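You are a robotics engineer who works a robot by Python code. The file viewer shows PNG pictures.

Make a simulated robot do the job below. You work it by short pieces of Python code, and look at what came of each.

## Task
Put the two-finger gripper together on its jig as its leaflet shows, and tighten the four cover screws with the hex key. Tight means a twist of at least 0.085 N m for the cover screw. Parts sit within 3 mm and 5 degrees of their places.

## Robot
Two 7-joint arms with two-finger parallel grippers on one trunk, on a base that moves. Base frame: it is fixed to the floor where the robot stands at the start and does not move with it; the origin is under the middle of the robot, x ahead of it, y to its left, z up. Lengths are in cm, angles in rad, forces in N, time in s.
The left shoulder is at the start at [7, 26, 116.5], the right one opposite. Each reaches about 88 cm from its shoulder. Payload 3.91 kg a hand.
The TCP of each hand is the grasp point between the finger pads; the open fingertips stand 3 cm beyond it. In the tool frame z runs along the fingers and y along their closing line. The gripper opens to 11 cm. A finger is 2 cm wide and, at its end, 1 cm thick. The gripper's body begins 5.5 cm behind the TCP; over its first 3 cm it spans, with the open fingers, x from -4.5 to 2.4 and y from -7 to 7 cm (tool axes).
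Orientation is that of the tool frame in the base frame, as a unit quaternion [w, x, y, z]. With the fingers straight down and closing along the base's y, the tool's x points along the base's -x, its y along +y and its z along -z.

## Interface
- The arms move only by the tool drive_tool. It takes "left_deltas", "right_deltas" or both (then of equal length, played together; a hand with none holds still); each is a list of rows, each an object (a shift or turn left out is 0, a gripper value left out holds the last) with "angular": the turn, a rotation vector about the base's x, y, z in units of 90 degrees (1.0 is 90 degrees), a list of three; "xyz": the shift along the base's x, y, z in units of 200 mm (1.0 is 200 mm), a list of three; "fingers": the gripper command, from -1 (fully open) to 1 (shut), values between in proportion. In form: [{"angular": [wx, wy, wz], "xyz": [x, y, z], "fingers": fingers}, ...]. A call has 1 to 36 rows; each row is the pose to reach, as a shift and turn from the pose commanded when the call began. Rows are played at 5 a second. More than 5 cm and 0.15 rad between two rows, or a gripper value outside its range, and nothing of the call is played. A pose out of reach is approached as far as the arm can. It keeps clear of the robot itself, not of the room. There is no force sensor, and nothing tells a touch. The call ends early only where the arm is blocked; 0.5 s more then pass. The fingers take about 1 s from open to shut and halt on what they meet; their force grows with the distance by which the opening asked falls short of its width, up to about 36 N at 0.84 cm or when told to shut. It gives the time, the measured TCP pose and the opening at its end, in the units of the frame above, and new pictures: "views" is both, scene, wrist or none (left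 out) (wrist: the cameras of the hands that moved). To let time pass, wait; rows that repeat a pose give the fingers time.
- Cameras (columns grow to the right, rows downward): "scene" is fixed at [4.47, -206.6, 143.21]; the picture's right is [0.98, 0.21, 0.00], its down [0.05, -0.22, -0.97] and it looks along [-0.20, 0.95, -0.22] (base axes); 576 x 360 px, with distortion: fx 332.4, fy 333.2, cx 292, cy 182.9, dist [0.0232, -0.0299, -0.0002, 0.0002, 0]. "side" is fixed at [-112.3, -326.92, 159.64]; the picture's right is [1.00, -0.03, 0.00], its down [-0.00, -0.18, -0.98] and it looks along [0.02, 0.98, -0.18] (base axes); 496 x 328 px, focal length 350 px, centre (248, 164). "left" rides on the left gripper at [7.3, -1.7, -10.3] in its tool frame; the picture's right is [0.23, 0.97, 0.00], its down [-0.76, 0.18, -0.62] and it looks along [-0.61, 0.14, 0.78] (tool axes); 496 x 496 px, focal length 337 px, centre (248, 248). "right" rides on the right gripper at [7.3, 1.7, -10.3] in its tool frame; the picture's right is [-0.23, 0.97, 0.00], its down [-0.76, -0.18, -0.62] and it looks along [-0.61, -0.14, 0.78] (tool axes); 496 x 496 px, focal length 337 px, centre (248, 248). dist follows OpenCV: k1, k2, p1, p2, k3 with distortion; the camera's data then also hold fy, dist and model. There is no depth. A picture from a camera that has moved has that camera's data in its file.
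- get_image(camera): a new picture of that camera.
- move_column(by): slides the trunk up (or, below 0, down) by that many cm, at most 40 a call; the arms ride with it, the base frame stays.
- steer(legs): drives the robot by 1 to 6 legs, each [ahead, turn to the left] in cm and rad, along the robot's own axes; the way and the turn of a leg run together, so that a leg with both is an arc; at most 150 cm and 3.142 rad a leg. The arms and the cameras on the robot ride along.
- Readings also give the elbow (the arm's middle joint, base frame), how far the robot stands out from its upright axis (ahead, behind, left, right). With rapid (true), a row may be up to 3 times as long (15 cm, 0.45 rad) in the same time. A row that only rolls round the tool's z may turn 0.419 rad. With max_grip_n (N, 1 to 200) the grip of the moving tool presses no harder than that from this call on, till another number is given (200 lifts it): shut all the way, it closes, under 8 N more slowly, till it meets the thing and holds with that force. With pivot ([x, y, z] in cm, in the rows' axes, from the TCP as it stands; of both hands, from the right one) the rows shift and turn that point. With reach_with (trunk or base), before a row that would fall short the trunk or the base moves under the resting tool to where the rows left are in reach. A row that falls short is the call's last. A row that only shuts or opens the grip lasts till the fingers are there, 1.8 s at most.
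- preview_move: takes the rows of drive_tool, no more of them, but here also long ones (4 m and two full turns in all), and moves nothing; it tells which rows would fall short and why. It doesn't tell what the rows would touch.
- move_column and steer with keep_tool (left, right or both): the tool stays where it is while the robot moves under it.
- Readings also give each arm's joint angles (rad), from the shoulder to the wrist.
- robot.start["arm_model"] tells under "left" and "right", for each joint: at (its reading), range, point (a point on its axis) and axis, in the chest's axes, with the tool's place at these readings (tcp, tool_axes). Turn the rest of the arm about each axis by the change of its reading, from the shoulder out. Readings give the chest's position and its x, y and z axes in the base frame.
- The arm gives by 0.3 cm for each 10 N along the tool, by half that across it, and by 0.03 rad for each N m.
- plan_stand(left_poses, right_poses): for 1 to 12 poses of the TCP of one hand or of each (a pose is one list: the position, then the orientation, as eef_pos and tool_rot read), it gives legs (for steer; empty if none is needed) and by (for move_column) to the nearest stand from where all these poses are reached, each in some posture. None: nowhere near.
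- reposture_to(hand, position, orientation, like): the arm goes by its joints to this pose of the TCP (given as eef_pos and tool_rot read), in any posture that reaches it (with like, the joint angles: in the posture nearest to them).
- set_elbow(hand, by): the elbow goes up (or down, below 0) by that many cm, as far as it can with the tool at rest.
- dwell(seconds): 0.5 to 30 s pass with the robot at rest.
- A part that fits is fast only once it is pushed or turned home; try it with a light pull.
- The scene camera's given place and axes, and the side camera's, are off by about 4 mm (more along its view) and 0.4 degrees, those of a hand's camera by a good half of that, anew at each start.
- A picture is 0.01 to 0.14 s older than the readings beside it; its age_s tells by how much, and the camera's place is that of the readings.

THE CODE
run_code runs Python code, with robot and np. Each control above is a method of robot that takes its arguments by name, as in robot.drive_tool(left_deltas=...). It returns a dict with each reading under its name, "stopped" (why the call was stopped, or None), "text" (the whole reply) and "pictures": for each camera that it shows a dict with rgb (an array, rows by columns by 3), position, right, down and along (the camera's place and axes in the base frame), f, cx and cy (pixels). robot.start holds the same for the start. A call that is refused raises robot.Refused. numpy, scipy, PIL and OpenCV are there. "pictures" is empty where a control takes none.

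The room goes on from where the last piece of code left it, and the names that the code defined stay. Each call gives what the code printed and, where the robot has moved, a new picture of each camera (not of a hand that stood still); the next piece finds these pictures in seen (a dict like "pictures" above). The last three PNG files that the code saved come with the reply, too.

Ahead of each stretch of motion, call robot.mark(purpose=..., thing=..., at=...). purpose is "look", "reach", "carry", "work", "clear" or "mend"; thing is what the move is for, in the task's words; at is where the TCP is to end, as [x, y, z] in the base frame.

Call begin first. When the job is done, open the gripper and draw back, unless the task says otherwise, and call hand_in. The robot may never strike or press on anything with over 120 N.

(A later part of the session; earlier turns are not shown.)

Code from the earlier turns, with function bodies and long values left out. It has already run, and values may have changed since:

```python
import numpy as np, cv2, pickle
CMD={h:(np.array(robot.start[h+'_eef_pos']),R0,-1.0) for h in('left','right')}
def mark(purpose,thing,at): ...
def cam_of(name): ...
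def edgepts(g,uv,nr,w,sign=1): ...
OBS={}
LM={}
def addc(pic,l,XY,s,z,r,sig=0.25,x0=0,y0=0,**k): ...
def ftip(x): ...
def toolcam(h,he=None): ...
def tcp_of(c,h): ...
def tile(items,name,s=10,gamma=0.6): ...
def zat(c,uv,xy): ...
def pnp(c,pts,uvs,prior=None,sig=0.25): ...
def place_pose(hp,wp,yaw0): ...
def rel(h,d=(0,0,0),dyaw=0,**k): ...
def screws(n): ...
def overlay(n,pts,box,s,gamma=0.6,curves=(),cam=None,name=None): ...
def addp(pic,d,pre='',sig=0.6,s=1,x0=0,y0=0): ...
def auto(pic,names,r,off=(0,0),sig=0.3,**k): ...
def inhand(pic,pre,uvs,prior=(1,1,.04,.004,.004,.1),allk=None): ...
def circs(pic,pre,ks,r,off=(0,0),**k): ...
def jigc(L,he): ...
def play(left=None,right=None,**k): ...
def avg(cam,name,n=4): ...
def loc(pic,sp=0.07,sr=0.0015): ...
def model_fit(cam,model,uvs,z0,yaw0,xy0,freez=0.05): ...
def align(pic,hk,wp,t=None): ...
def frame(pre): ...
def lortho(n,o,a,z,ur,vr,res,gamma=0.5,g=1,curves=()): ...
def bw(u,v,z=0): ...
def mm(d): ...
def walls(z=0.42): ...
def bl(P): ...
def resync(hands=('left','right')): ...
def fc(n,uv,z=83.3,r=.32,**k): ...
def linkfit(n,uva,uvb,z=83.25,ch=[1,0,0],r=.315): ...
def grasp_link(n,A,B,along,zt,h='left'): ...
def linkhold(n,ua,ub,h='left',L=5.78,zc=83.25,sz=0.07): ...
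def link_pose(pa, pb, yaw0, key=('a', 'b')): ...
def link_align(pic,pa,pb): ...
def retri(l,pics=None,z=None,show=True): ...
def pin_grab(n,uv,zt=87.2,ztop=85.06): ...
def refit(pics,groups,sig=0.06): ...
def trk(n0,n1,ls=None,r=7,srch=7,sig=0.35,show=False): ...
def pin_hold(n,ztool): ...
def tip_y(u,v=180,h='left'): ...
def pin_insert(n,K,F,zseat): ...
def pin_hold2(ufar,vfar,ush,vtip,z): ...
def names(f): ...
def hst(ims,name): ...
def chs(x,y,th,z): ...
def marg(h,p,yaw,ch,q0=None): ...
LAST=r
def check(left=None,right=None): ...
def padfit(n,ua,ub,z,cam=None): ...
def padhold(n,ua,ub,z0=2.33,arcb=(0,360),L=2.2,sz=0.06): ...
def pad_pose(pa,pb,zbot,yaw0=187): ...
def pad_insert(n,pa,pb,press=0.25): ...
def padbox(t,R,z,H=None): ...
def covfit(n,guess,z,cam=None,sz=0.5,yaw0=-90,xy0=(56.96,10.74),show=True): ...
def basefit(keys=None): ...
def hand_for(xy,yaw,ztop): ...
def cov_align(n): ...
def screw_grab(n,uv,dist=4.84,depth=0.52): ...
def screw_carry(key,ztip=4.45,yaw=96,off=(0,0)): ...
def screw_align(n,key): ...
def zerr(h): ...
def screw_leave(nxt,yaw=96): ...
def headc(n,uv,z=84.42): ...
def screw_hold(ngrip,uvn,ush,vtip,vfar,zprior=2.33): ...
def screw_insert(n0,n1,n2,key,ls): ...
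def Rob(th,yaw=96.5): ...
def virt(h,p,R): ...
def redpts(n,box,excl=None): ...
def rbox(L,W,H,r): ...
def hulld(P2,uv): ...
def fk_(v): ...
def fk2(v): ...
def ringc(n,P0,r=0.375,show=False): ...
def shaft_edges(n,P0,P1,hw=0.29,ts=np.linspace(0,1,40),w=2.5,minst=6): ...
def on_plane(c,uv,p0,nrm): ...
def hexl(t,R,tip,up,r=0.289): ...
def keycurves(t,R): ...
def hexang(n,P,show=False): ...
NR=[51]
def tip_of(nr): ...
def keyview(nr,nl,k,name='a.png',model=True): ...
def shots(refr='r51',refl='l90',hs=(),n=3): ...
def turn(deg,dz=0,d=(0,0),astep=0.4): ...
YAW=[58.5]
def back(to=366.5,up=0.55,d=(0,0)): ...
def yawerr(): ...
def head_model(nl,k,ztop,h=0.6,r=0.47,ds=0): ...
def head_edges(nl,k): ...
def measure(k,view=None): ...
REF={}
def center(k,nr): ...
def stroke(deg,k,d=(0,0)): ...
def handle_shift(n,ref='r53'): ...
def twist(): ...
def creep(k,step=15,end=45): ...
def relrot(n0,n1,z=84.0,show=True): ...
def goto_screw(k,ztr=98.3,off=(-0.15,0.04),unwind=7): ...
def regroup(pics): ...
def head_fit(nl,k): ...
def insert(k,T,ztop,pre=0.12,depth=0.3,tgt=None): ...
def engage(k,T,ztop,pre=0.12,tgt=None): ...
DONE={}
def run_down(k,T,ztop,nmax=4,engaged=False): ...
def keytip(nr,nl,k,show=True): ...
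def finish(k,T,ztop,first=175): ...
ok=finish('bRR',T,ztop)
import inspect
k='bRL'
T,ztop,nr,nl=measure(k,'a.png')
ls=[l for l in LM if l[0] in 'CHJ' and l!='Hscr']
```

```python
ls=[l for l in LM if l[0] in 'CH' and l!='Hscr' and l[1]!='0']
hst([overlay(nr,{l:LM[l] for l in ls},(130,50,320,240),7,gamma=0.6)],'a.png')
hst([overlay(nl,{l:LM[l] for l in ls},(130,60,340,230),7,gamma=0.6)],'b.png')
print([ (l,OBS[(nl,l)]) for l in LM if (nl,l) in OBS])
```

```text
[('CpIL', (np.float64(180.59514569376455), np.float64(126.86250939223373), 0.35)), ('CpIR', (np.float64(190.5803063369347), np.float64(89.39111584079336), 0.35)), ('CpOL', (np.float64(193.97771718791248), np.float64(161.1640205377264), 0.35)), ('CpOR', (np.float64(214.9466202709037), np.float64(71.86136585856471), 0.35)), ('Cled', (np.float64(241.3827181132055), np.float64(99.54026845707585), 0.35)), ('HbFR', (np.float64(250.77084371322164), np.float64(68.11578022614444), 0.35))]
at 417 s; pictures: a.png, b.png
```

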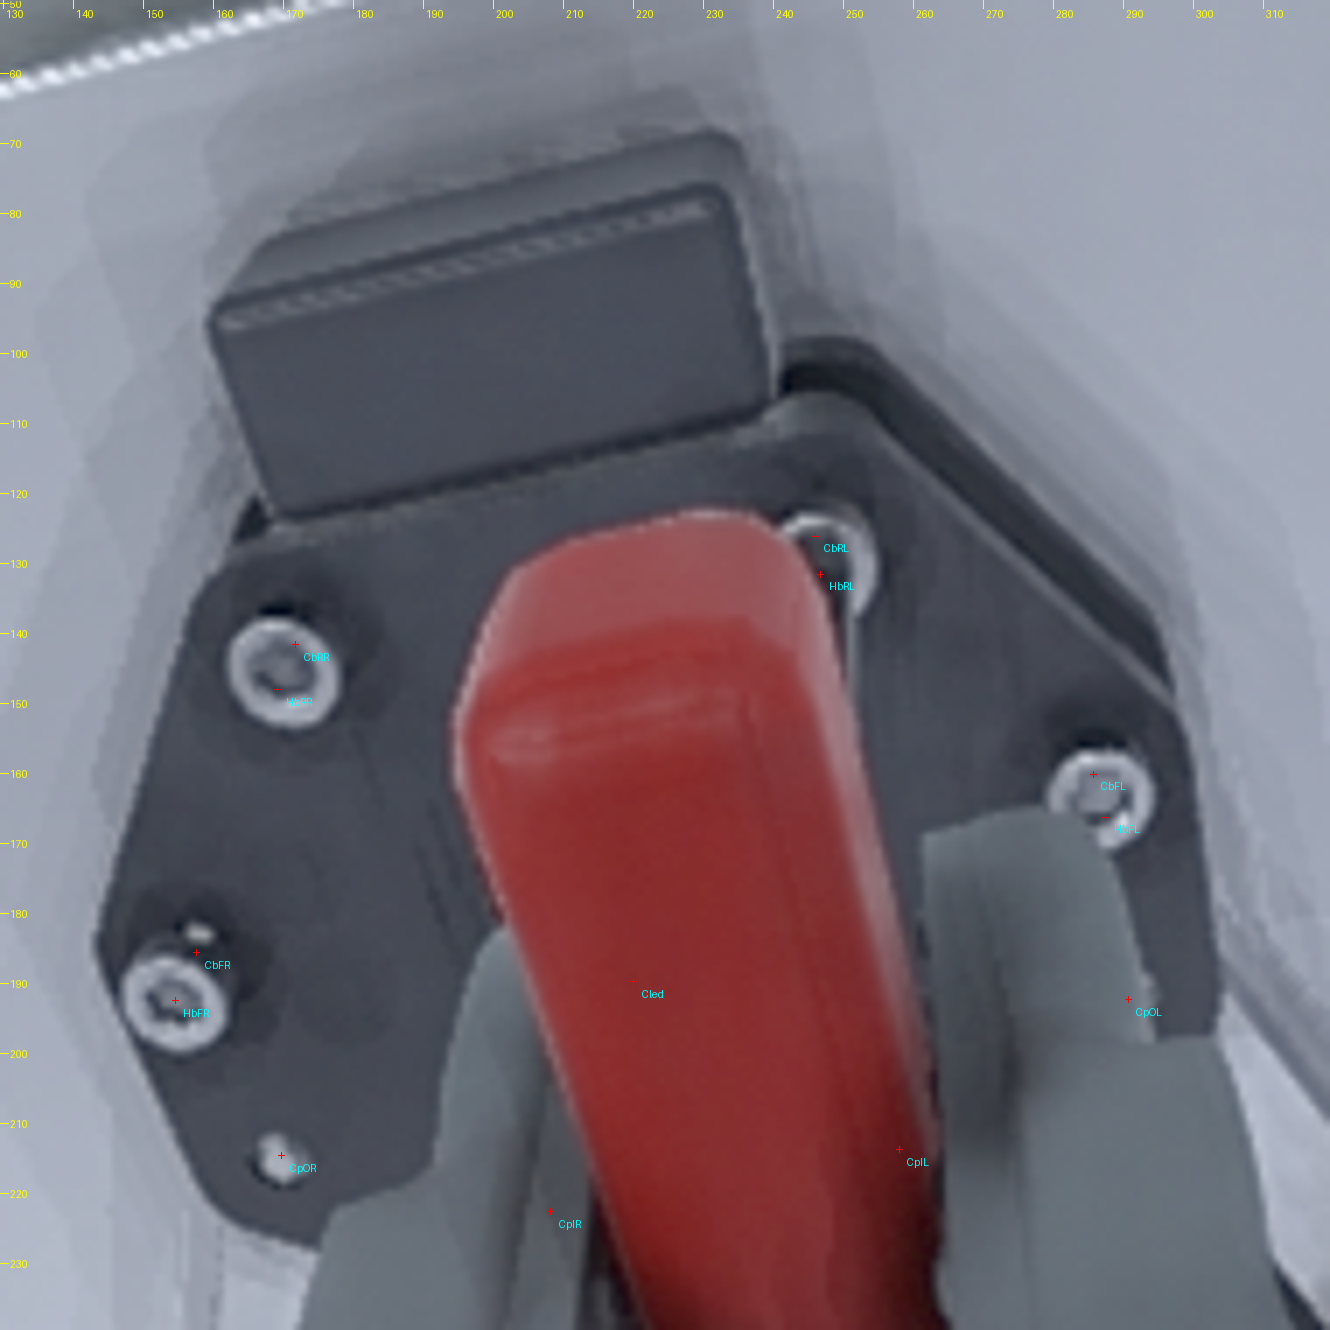

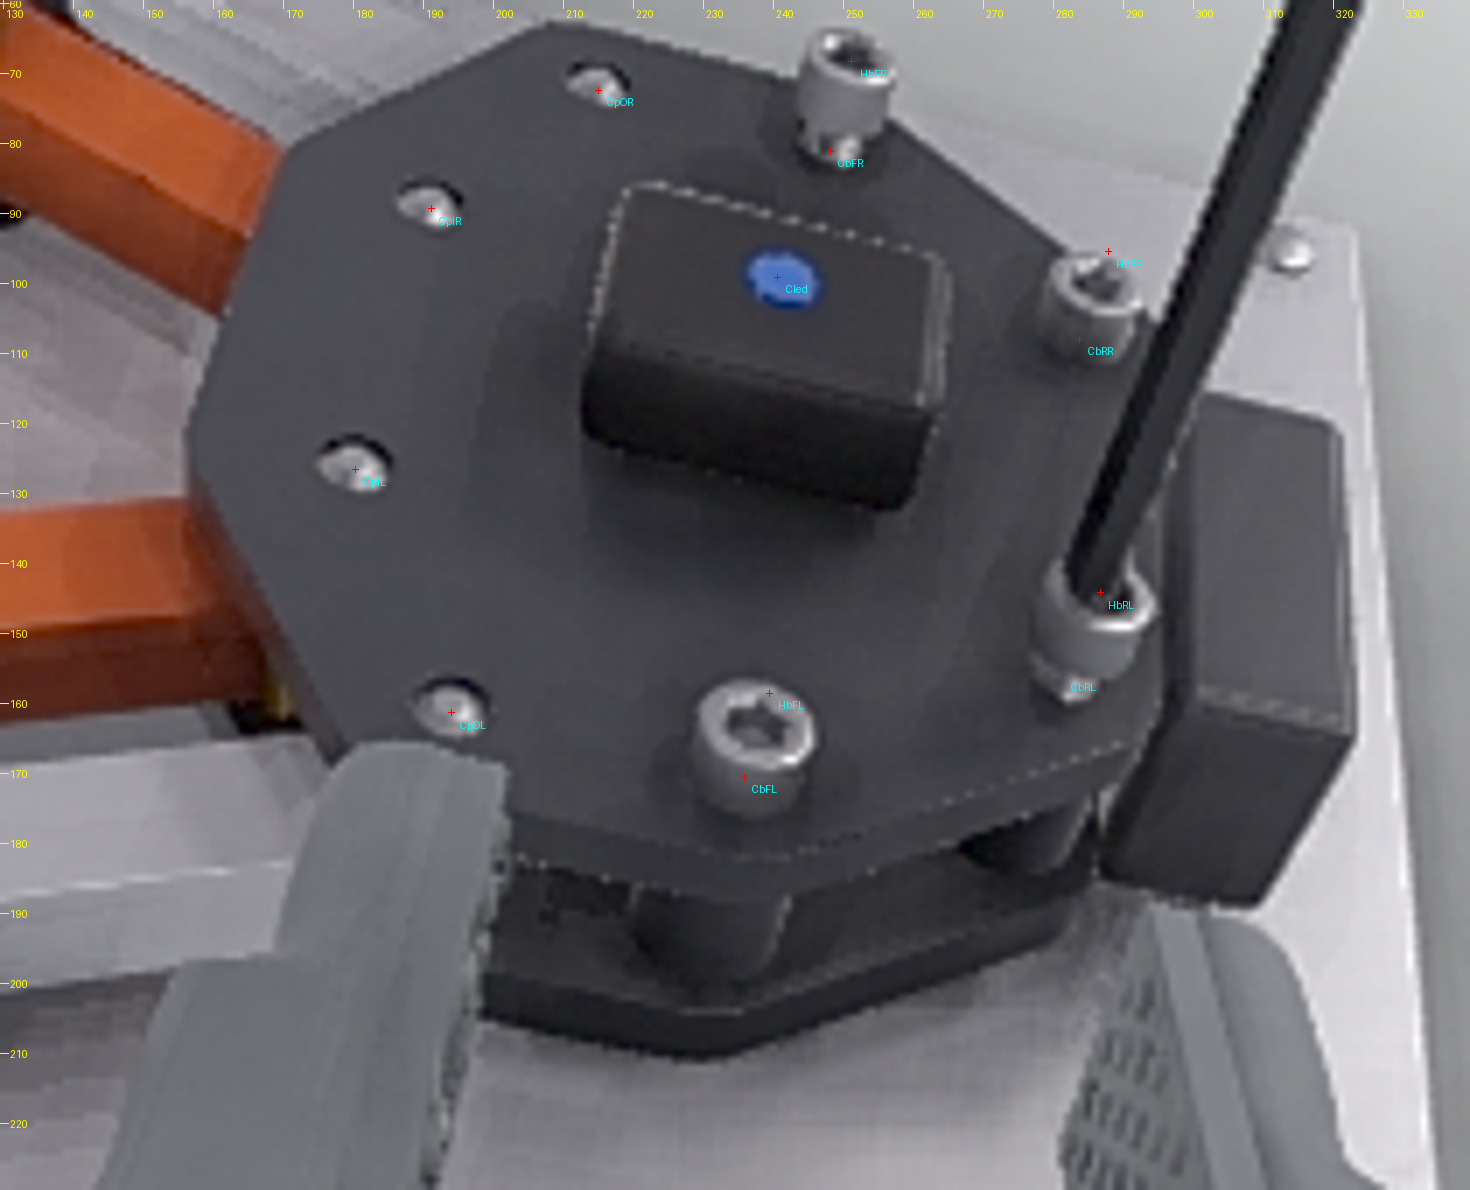

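```python
REF[k]=nr
ok,T,ztop=engage(k,T,LM['H'+k][2]-0.02,tgt=LM['H'+k])
print(ok,T,ztop)
```

```text
shift [-0.148 -0.041] down -0.65751219399489
right t 417.7 err [ 0.06 -0.01  0.13] w 1.56 q [1.54, -0.23, -2.12, 1.87, -1.05, -0.18, -2.66] 
loc r81 [ 0.069 -0.014 -0.008] [-0.01 -0.    0.01] res {'CpOR': 0.18, 'JsNR': 0.42, 'HbFR': 0.29} tcp [48.006 35.214 96.916] -cmd [ 0.181 -0.031  0.099]
r81 l120
shaft x at tip -0.158 at handle -0.060 n 57 dz 0.13 -> tip z 10.35
head [ 0.91 -0.02  0.  ] tip off [-0.01   0.021] depth 0.32 handle [2.12 4.75]
True [48.114 35.267 86.561] 86.87832150197625
at 418 s; pictures: scene, right, side, b.png
```

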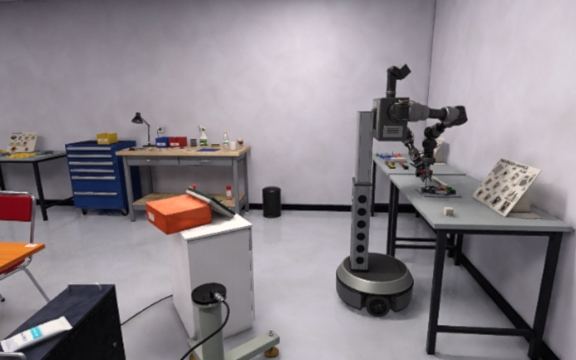

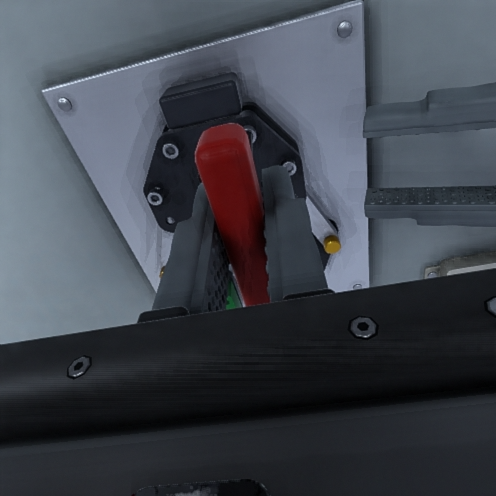

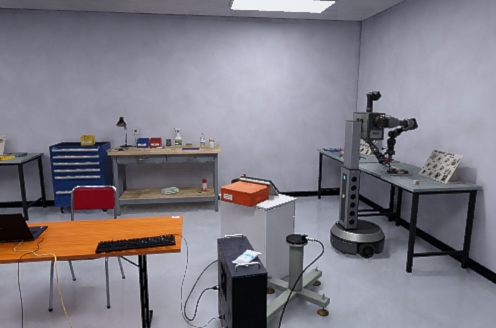

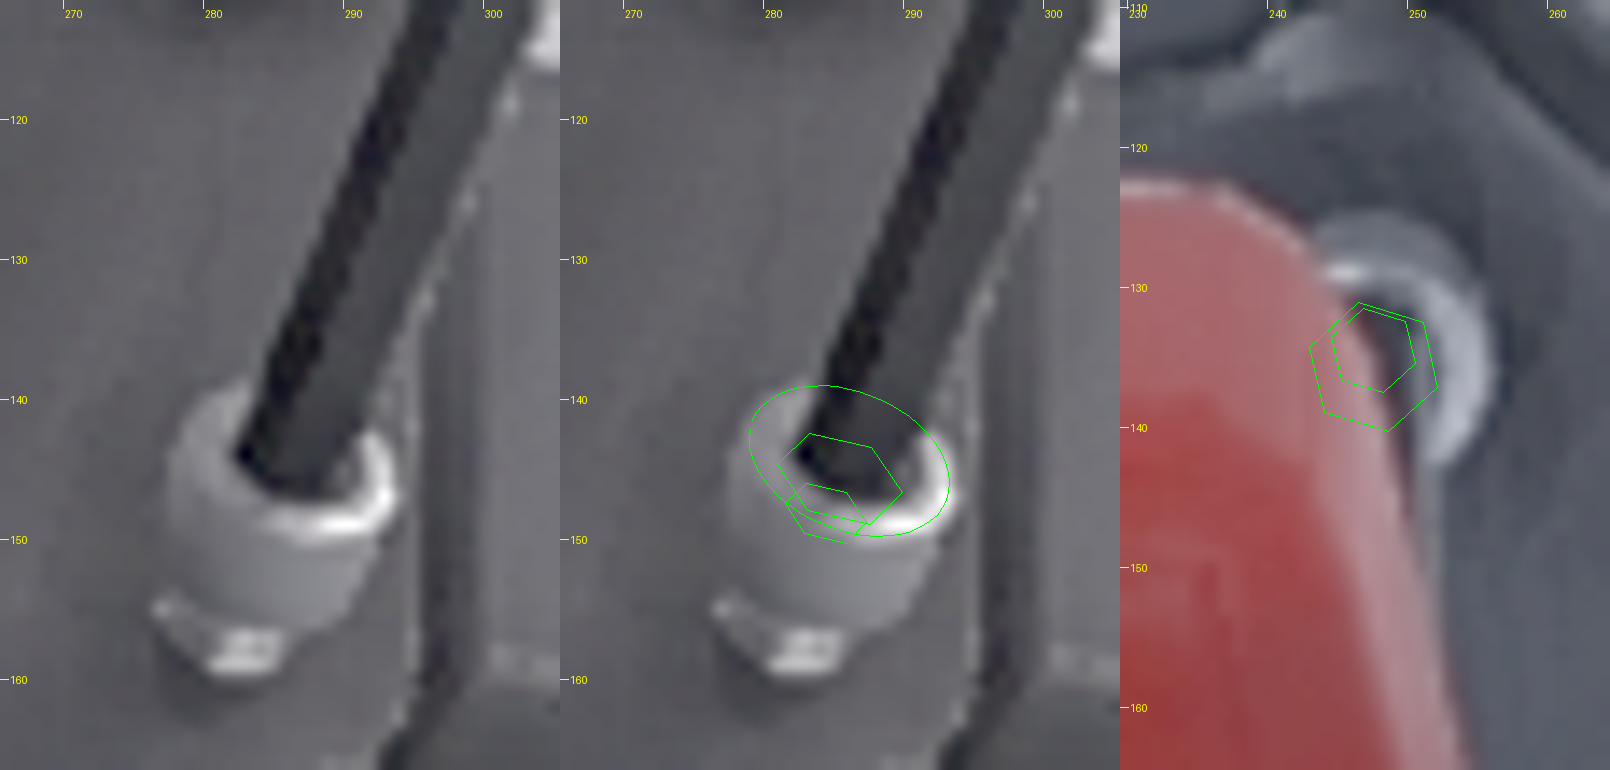

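```python
ok,T,ztop=run_down(k,T,ztop,nmax=4,engaged=True); print(ok,T,ztop,DONE)
```

```text
right t 421.0 err [ 0.18 -0.04  0.05] w 1.56 q [1.4, -0.17, -1.95, 1.84, -1.28, -0.25, 2.66] 
  yaw 58.5 w 1.56 yawerr -0.25
     twist 1.375 5.625
right t 424.4 err [ 0.17 -0.01 -0.04] w 1.56 q [1.55, -0.24, -2.12, 1.88, -1.05, -0.18, -2.65] 
loc r82 [-0.03  -0.113  0.126] [-0.   -0.01 -0.02] res {'CpOR': 0.17, 'JsFL': 0.76, 'JsNR': 0.27, 'HbFR': 0.34} tcp [48.043 35.231 97.372] -cmd [ 0.124 -0.04  -0.04 ]
r82 l121
shaft x at tip -0.086 at handle -0.056 n 57 dz 0.03 -> tip z 10.34
head [ 0.945 -0.1    0.02 ] tip off [-0.02  -0.016] depth -0.23 handle [1.75 6.  ]
==== stroke 1 sank 0.08 total 0.10
shift [0.02  0.016] down -0.6492707300423319
right t 425.4 err [0.18 0.01 0.07] w 1.56 q [1.53, -0.24, -2.13, 1.86, -1.04, -0.18, -2.66] 
loc r83 [-0.043 -0.022 -0.026] [-0.  0.  0.] res {'CpOR': 0.08, 'JsNR': 0.27, 'HbFR': 0.32} tcp [48.058 35.284 96.802] -cmd [ 0.119 -0.003  0.039]
r83 l122
shaft x at tip -0.094 at handle -0.114 n 56 dz 0.22 -> tip z 10.43
head [ 0.939 -0.1    0.   ] tip off [-0.008  0.05 ] depth 0.43 handle [1.75 6.  ]
right t 428.7 err [ 0.01 -0.03  0.  ] w 1.56 q [1.39, -0.17, -1.96, 1.83, -1.26, -0.26, 2.65] 
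  yaw 58.5 w 1.56 yawerr 0.07
     twist 1.375 5.75
right t 432.2 err [ 0.12 -0.05 -0.22] w 1.56 q [1.52, -0.22, -2.08, 1.87, -1.1, -0.19, -2.66] 
loc r84 [ 0.003 -0.077  0.12 ] [-0.   -0.01 -0.  ] res {'CpOR': 0.19, 'JsFL': 0.6, 'JsNR': 0.4, 'HbFR': 0.34} tcp [48.176 35.267 97.264] -cmd [ 0.184  0.011 -0.093]
r84 l123
shaft x at tip -0.096 at handle -0.064 n 54 dz 0.03 -> tip z 10.38
head [ 0.96 -0.18  0.  ] tip off [0.097 0.05 ] depth -0.16 handle [1.5  6.25]
==== stroke 2 sank 0.08 total 0.18
shift [-0.097 -0.05 ] down -0.5834026612485843
right t 433.3 err [0.16 0.05 0.06] w 1.56 q [1.51, -0.22, -2.09, 1.87, -1.1, -0.2, -2.67] 
loc r85 [ 0.064 -0.108 -0.005] [-0.01 -0.    0.  ] res {'CpOR': 0.41, 'JsNR': 0.29, 'HbFR': 0.15} tcp [48.014 35.236 96.762] -cmd [ 0.119  0.029 -0.012]
r85 l124
shaft x at tip -0.162 at handle -0.122 n 57 dz 0.20 -> tip z 10.44
head [ 0.939 -0.19   0.   ] tip off [0.003 0.029] depth 0.39 handle [1.62 6.25]
right t 436.6 err [ 0.03  0.   -0.06] w 1.56 q [1.41, -0.17, -1.97, 1.84, -1.25, -0.25, 2.66] 
  yaw 58.5 w 1.56 yawerr -0.09
     twist 1.375 5.625
right t 440.2 err [ 0.13  0.   -0.1 ] w 1.56 q [1.53, -0.22, -2.09, 1.88, -1.09, -0.18, -2.66] 
loc r86 [ 0.088 -0.037 -0.074] [ 0.   -0.01 -0.01] res {'CpOR': 0.16, 'JsFL': 0.46, 'JsNR': 0.39, 'HbFR': 0.44} tcp [48.152 35.212 97.361] -cmd [ 0.169 -0.003 -0.007]
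r86 l125
shaft x at tip -0.159 at handle -0.072 n 54 dz 0.06 -> tip z 10.40
head [ 0.971 -0.26   0.   ] tip off [0.138 0.01 ] depth -0.32 handle [1.62 6.  ]
==== stroke 3 sank 0.07 total 0.26
shift [-0.138 -0.01 ] down -0.7443448848632528
right t 441.3 err [ 0.22 -0.03 -0.  ] w 1.56 q [1.52, -0.22, -2.1, 1.87, -1.08, -0.2, -2.66] 
loc r87 [ 0.047  0.055 -0.045] [ 0.   -0.    0.01] res {'CpOR': 0.07, 'JsNR': 0.27, 'HbFR': 0.3} tcp [48.04  35.202 96.6  ] -cmd [ 0.196 -0.003 -0.024]
r87 l126
shaft x at tip -0.131 at handle -0.049 n 56 dz -0.01 -> tip z 10.35
head [ 0.948 -0.26   0.   ] tip off [-0.003 -0.003] depth 0.38 handle [1.62 6.  ]
right t 444.6 err [0.21 0.08 0.  ] w 1.56 q [1.41, -0.18, -1.98, 1.84, -1.24, -0.25, 2.66] 
  yaw 58.5 w 1.56 yawerr 0.17
     twist 1.375 5.75
right t 448.3 err [ 0.16 -0.15  0.02] w 1.56 q [1.53, -0.23, -2.11, 1.87, -1.07, -0.19, -2.66] 
loc r88 [ 0.037 -0.106 -0.003] [-0.01 -0.    0.01] res {'CpOR': 0.05, 'JsNR': 0.45, 'HbFR': 0.42} tcp [48.114 35.224 97.149] -cmd [ 0.203 -0.016 -0.069]
r88 l127
shaft x at tip -0.152 at handle -0.039 n 55 dz -0.05 -> tip z 10.30
head [ 0.952 -0.34   0.   ] tip off [0.073 0.02 ] depth -0.29 handle [1.75 6.  ]
==== stroke 4 sank 0.08 total 0.34
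True [48.197 35.266 86.849] 86.55832150197624 {'bRR': 4, 'bRL': 4}
at 448 s; pictures: scene, side, b.png, a.png
```

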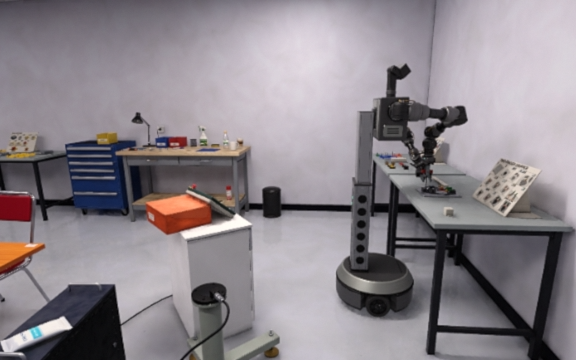

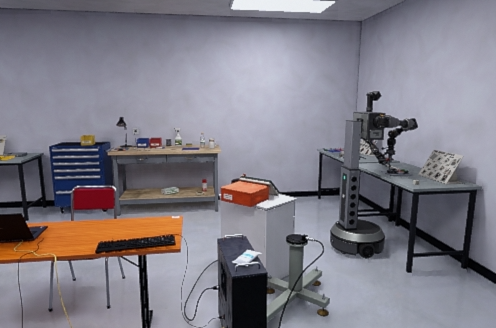

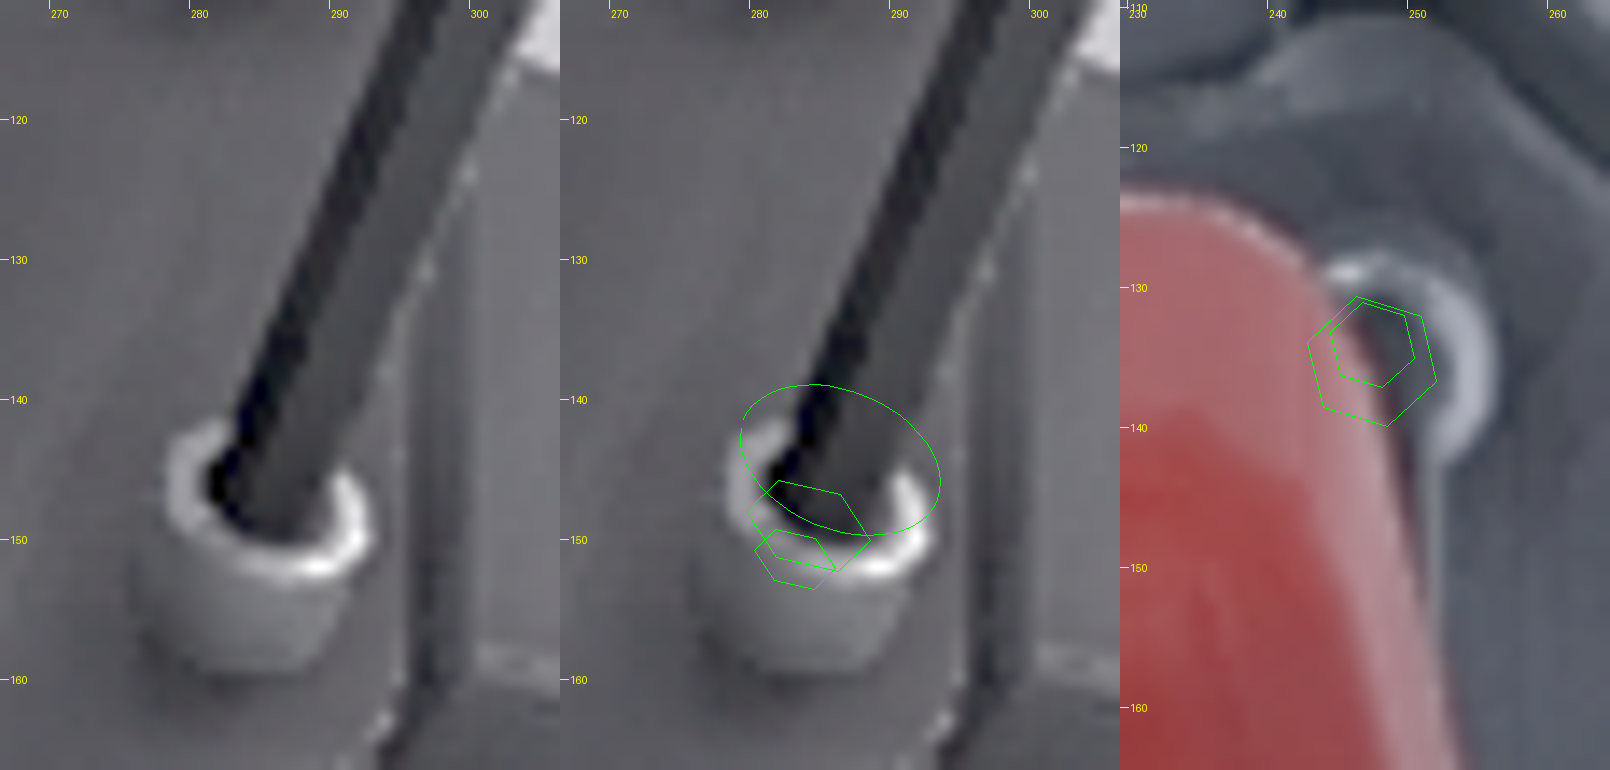

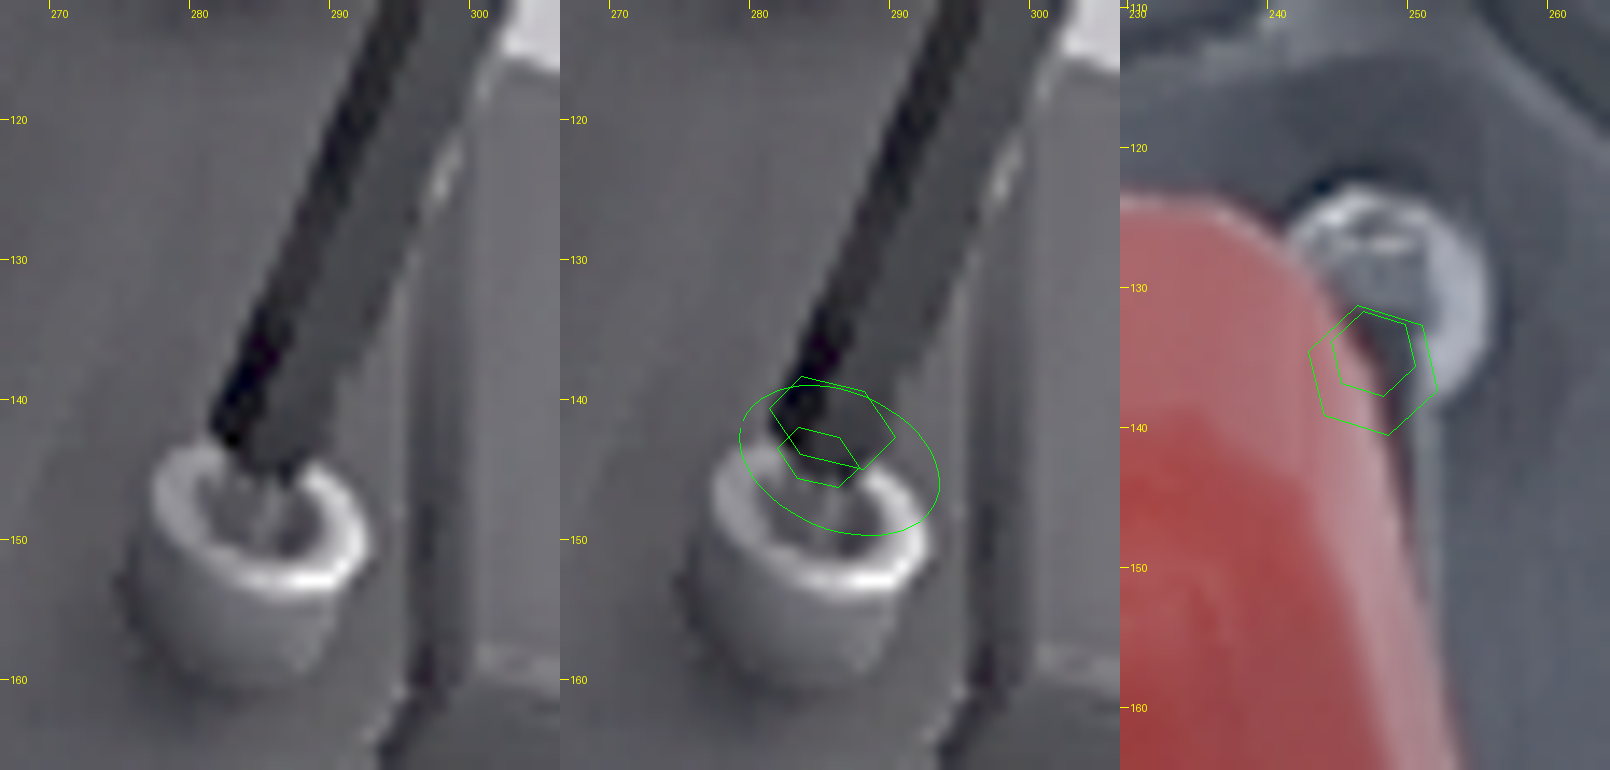

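```python
ok=finish(k,T,ztop,first=240); print(ok,YAW)
nr,nl=shots(refr=None); print(head_fit(nl,k)); keyview(nr,nl,k)
```

```text
shift [-0.073 -0.02 ] down -0.7105367234726714
right t 449.2 err [ 0.07  0.12 -0.06] w 1.56 q [1.52, -0.23, -2.12, 1.86, -1.06, -0.2, -2.67] 
loc r89 [-0.007  0.025 -0.038] [-0.    0.    0.01] res {'CpOR': 0.05, 'JsNR': 0.33, 'HbFR': 0.39} tcp [48.011 35.243 96.49 ] -cmd [ 0.173  0.022 -0.017]
r89 l128
shaft x at tip -0.170 at handle -0.063 n 57 dz 0.03 -> tip z 10.31
head [ 0.94 -0.35  0.  ] tip off [0.009 0.034] depth 0.37 handle [1.62 6.  ]
right t 451.9 err [0.07 0.14 0.07] w 1.56 q [1.42, -0.18, -2.0, 1.84, -1.23, -0.26, 1.49] 
  yaw 126.5 w 1.56 yawerr -0.60
     twist 0.73
right t 452.5 err [0.1  0.17 0.07] w 1.56 q [1.41, -0.18, -1.99, 1.84, -1.23, -0.25, 1.85] 
  yaw 104.5 w 1.56 yawerr 0.20
     twist -0.02
right t 453.4 err [0.1  0.13 0.05] w 1.69 q [1.43, -0.18, -2.01, 1.84, -1.21, -0.25, 2.24] 
  yaw 82.5 w 1.69 yawerr 0.28
     twist -6.28
right t 454.3 err [0.1  0.13 0.05] w 1.83 q [1.41, -0.18, -1.99, 1.84, -1.23, -0.25, 2.38] 
  yaw 74.5 w 1.83 yawerr 0.06
     twist -11.53
True [74.5]
r90 l129
[ 0.935 -0.42  -0.02 ]
at 454 s; pictures: scene, right, side, b.png, a.png
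```

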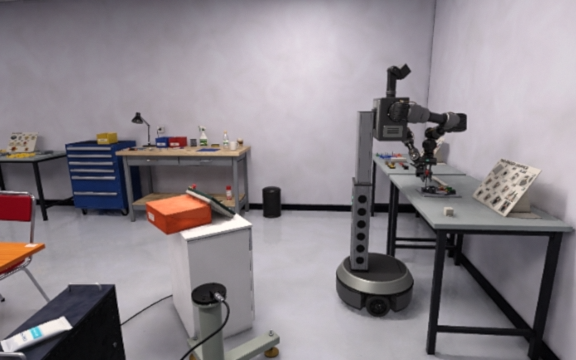

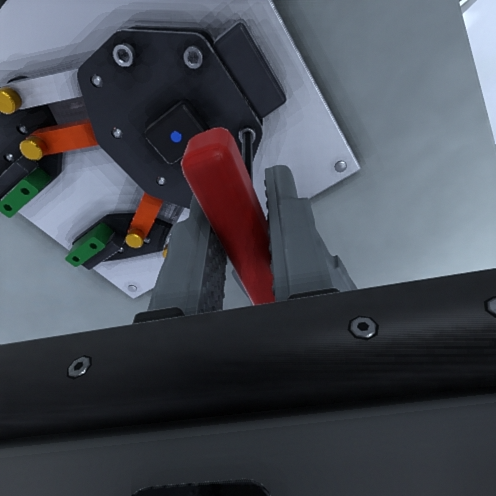

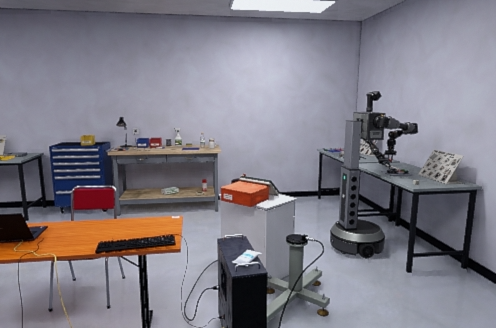

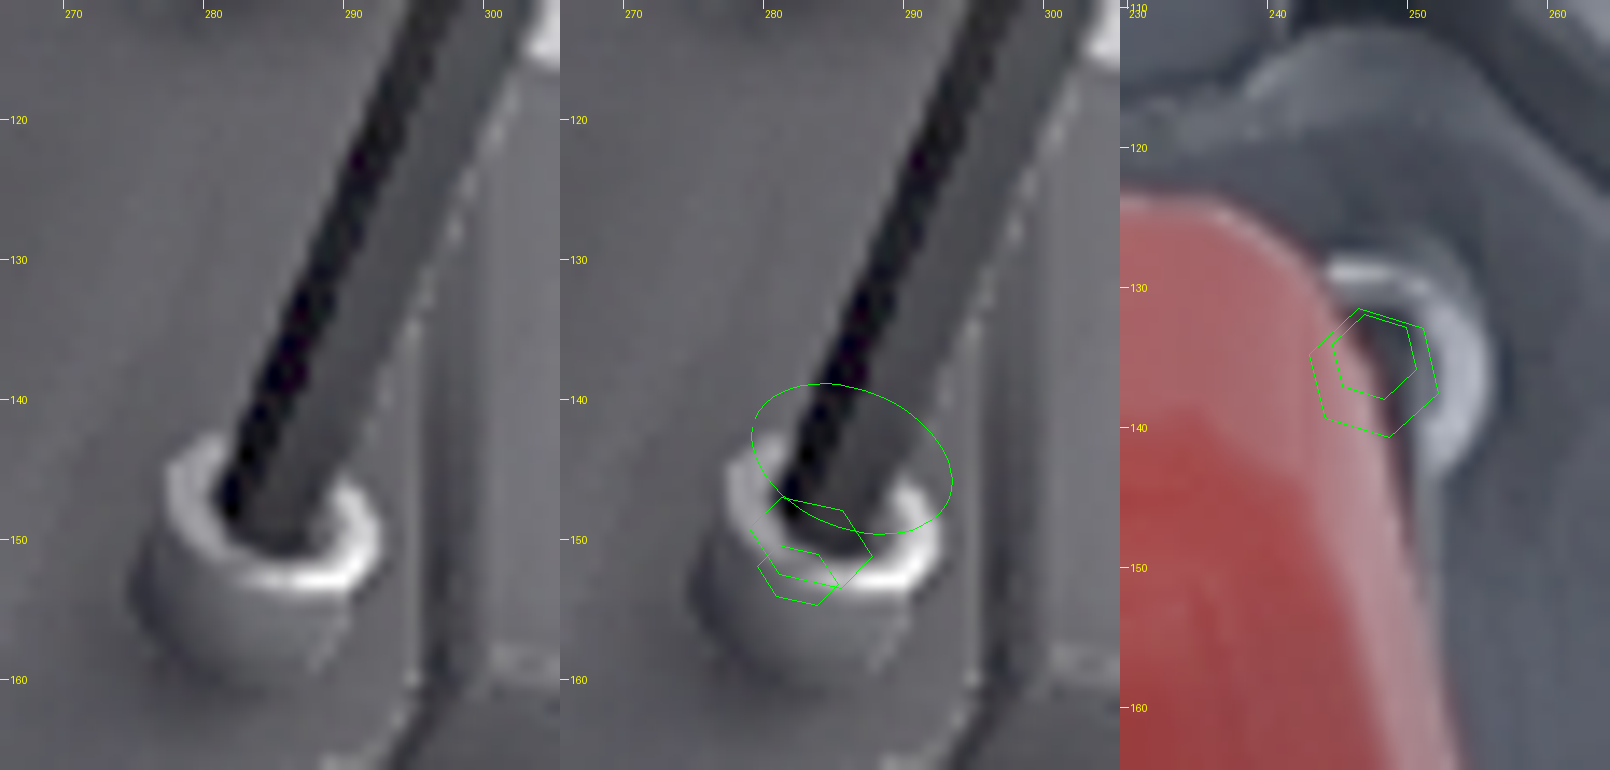

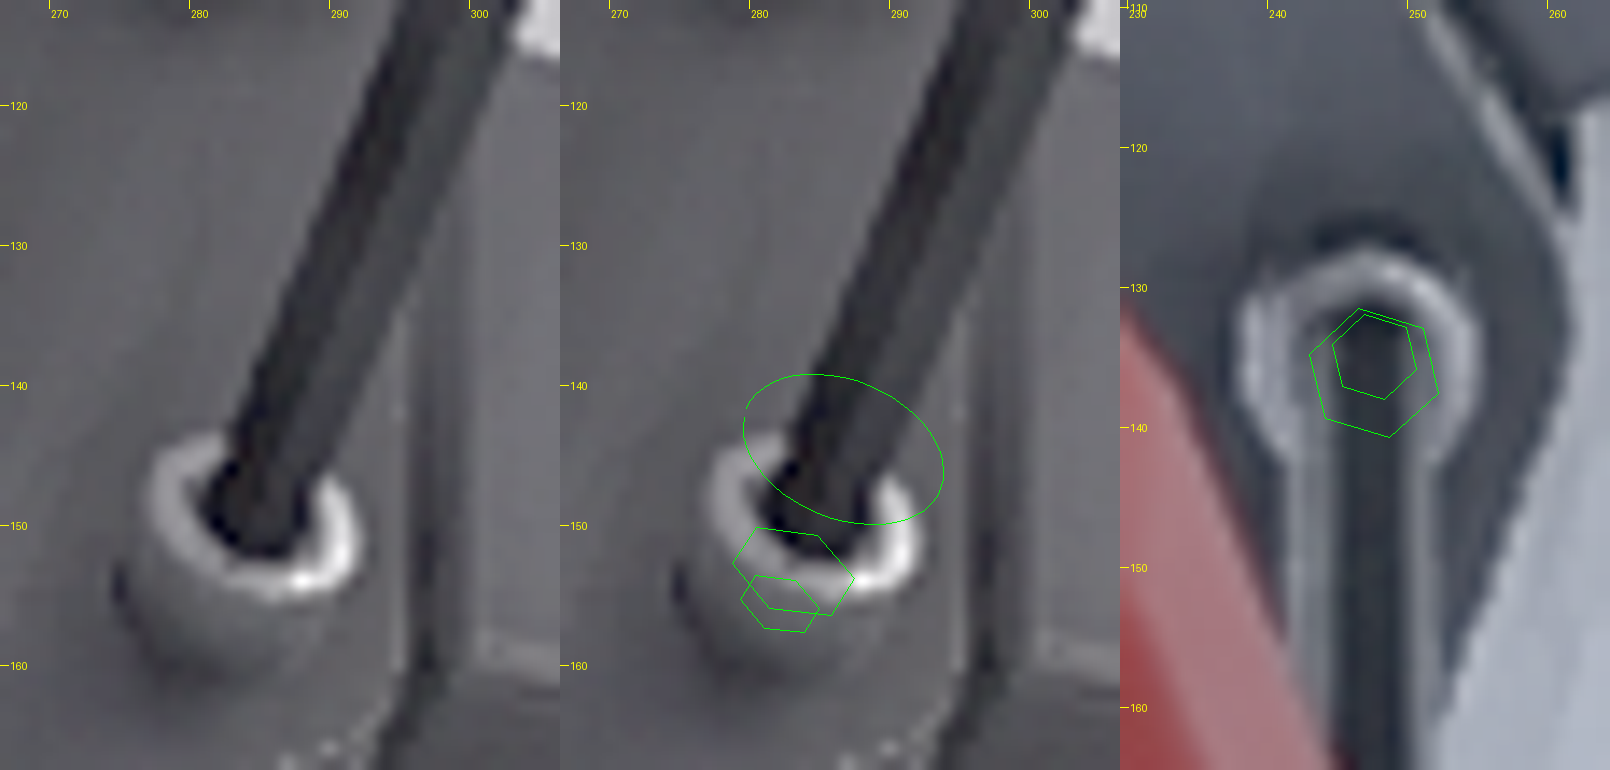

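```python
print(goto_screw('bFR',unwind=10))
k='bFR'
T,ztop,nr,nl=measure(k,'a.png')
print(LAST['right_joint angles'])
hst([overlay(nr,{l:LM[l] for l in ls},(200,40,390,230),7,gamma=0.6)],'b.png')
```

```text
20 (array([ 1.586, -0.051, -2.174,  1.991, -1.003, -0.219, -2.75 ]), np.float64(0.19789592072415177), np.float64(0.002215367253853165))
every row is in reach
right t 458.8 err [ 0.06  0.02 -0.07] w 1.6 q [1.63, -0.08, -2.25, 1.99, -0.91, -0.2, -2.74] 
True
loc r91 [ 0.046 -0.03  -0.008] [-0.01  0.01 -0.  ] res {'Cled': 1.03, 'CpIR': 0.54, 'CpOL': 0.81, 'JsFL': 0.41, 'JsNR': 0.22} tcp [51.648 28.537 97.504] -cmd [ 0.194 -0.027 -0.111]
r91 l130
shaft x at tip -0.125 at handle -0.069 n 32 dz 0.02 -> tip z 10.31
head [ 0.79 -0.01  0.  ] tip off [0.129 0.081] depth -0.35 handle [2.38 6.5 ]
[1.628, -0.082, -2.251, 1.988, -0.906, -0.204, -2.744]
at 459 s; pictures: scene, right, side, a.png, b.png
```

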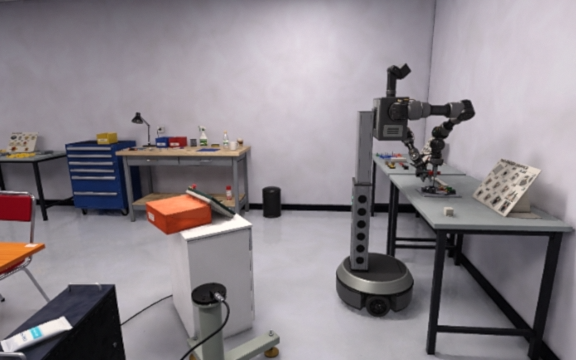

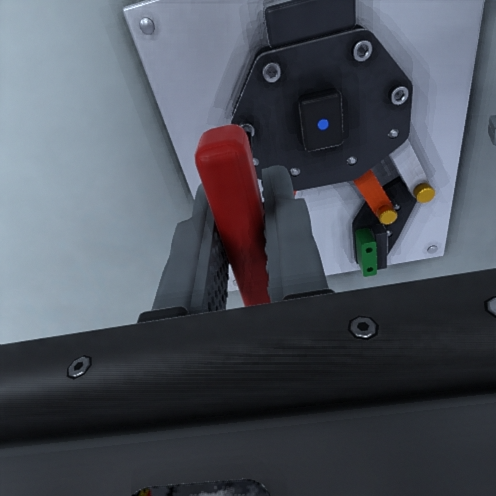

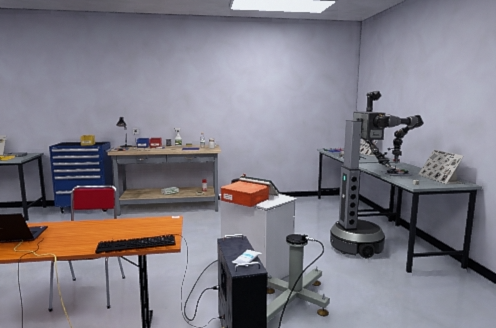

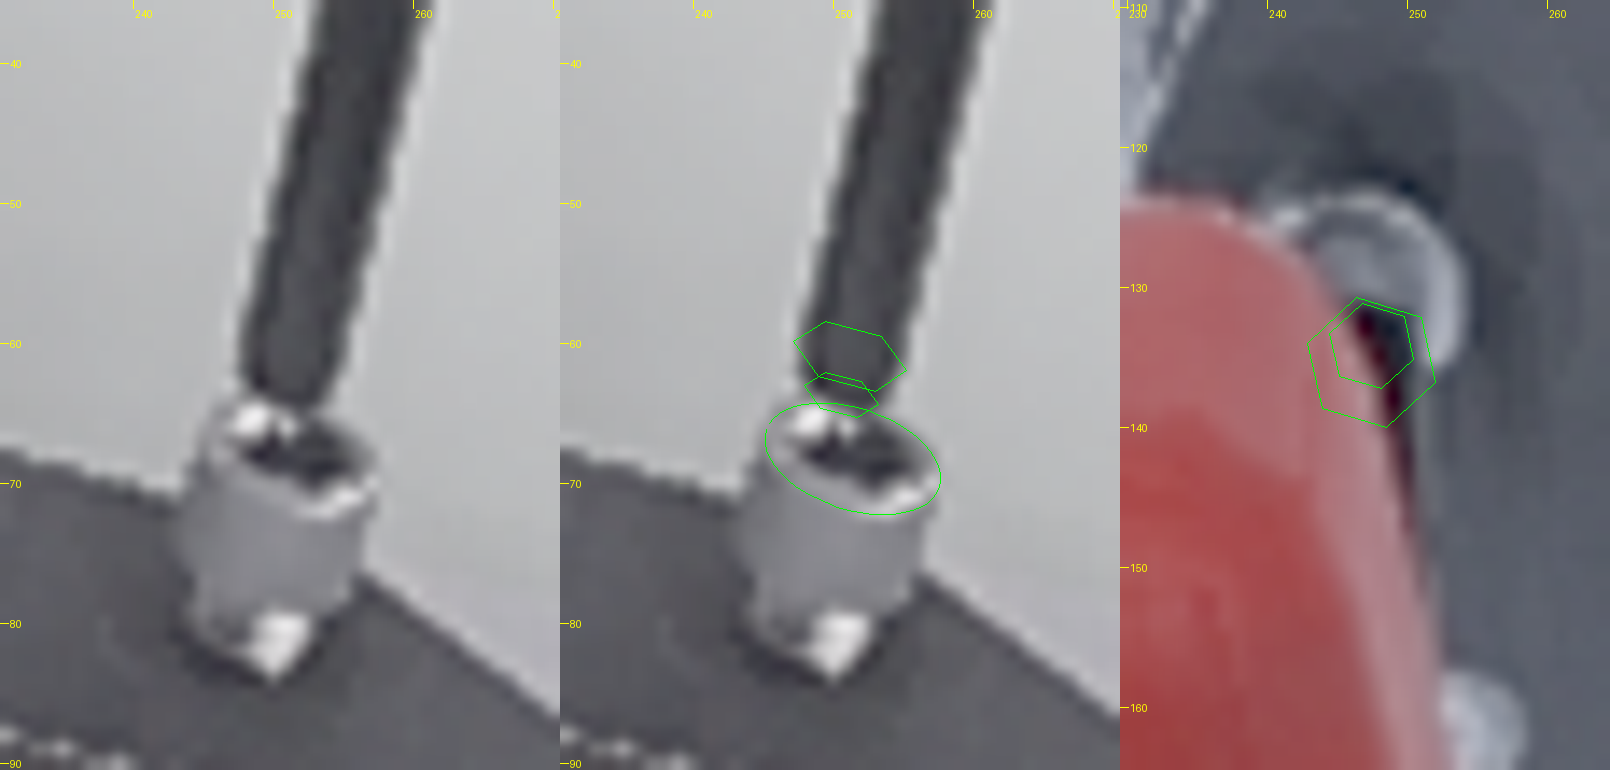

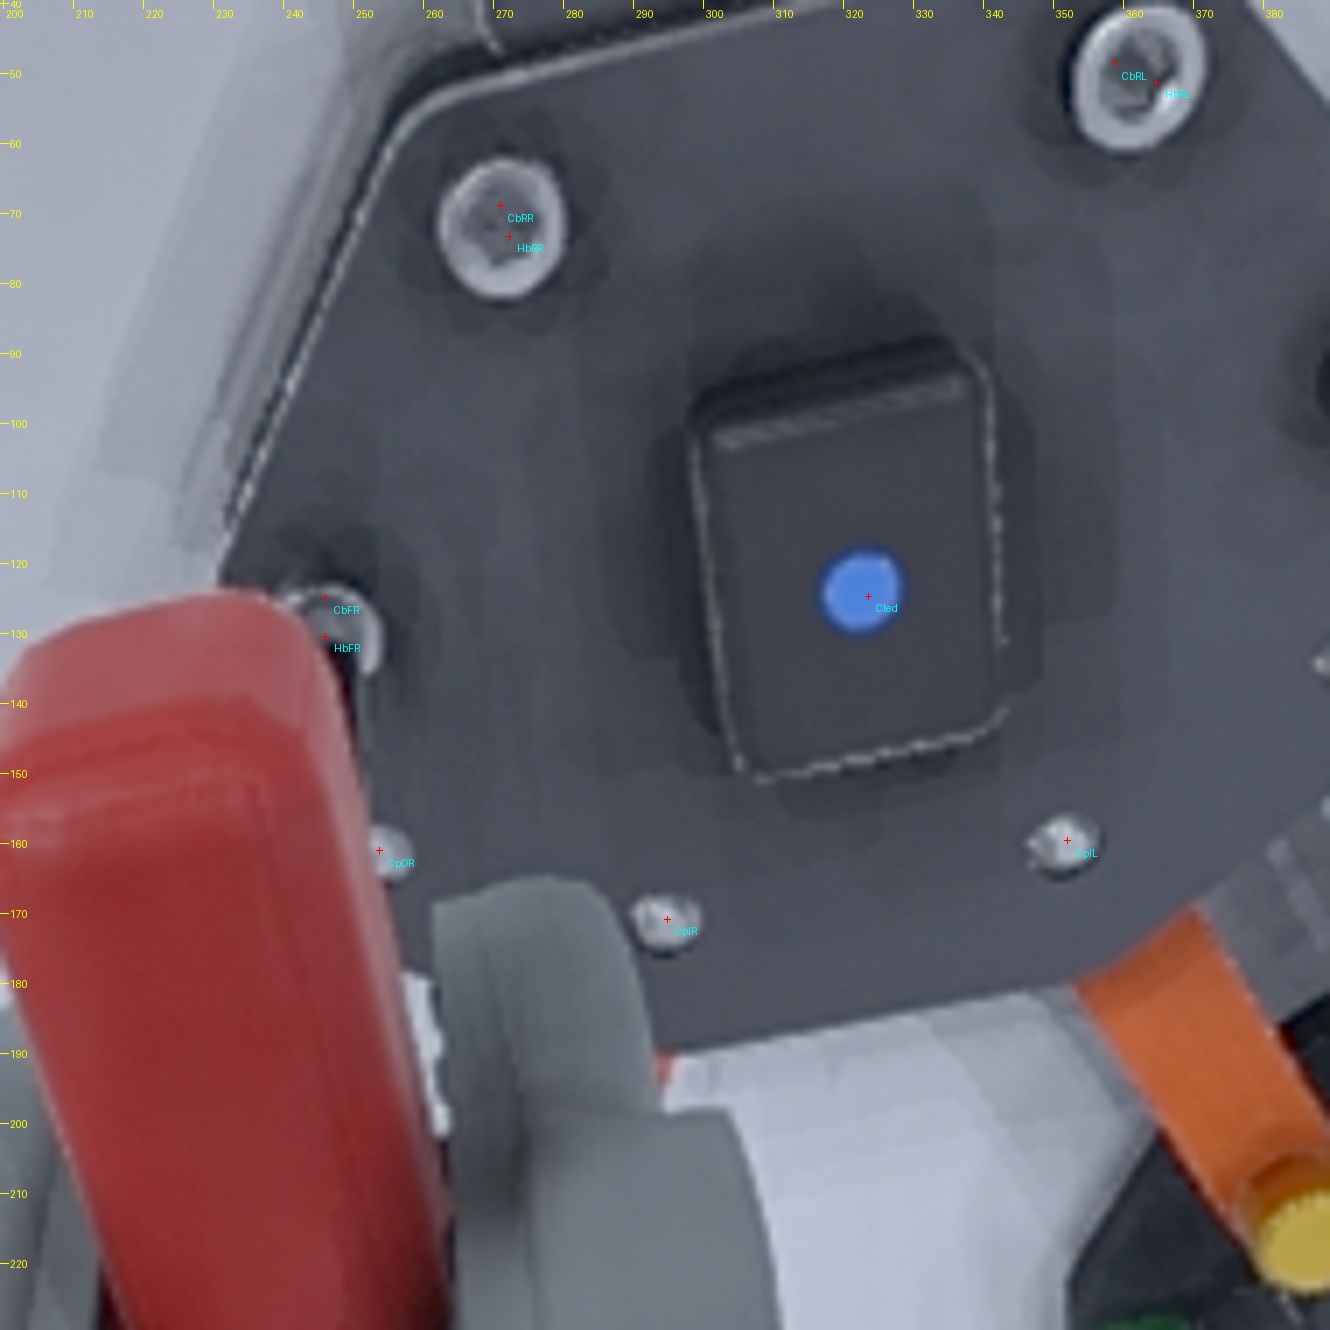

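```python
REF[k]=nr
ok,T,ztop=engage(k,T,LM['H'+k][2],tgt=LM['H'+k]+[0,0.01,0])
print(ok,T,ztop)
```

```text
shift [-0.128 -0.066] down -0.7560807029401388
right t 459.9 err [0.2  0.11 0.03] w 1.6 q [1.61, -0.09, -2.26, 1.98, -0.9, -0.22, -2.75] 
loc r92 [0.109 0.169 0.058] [ 0.02 -0.   -0.04] res {'Cled': 0.98, 'CpIR': 0.51, 'CpOL': 0.74, 'JsFL': 0.24, 'JsNR': 0.55} tcp [51.518 28.502 96.854] -cmd [ 0.192  0.003 -0.005]
r92 l131
shaft x at tip -0.139 at handle -0.037 n 37 dz -0.09 -> tip z 10.26
head [ 0.815 -0.04  -0.02 ] tip off [0.005 0.034] depth 0.22 handle [2.25 6.5 ]
True [51.609 28.559 86.591] 86.8127290189928
at 460 s; pictures: scene, right, side, b.png
```

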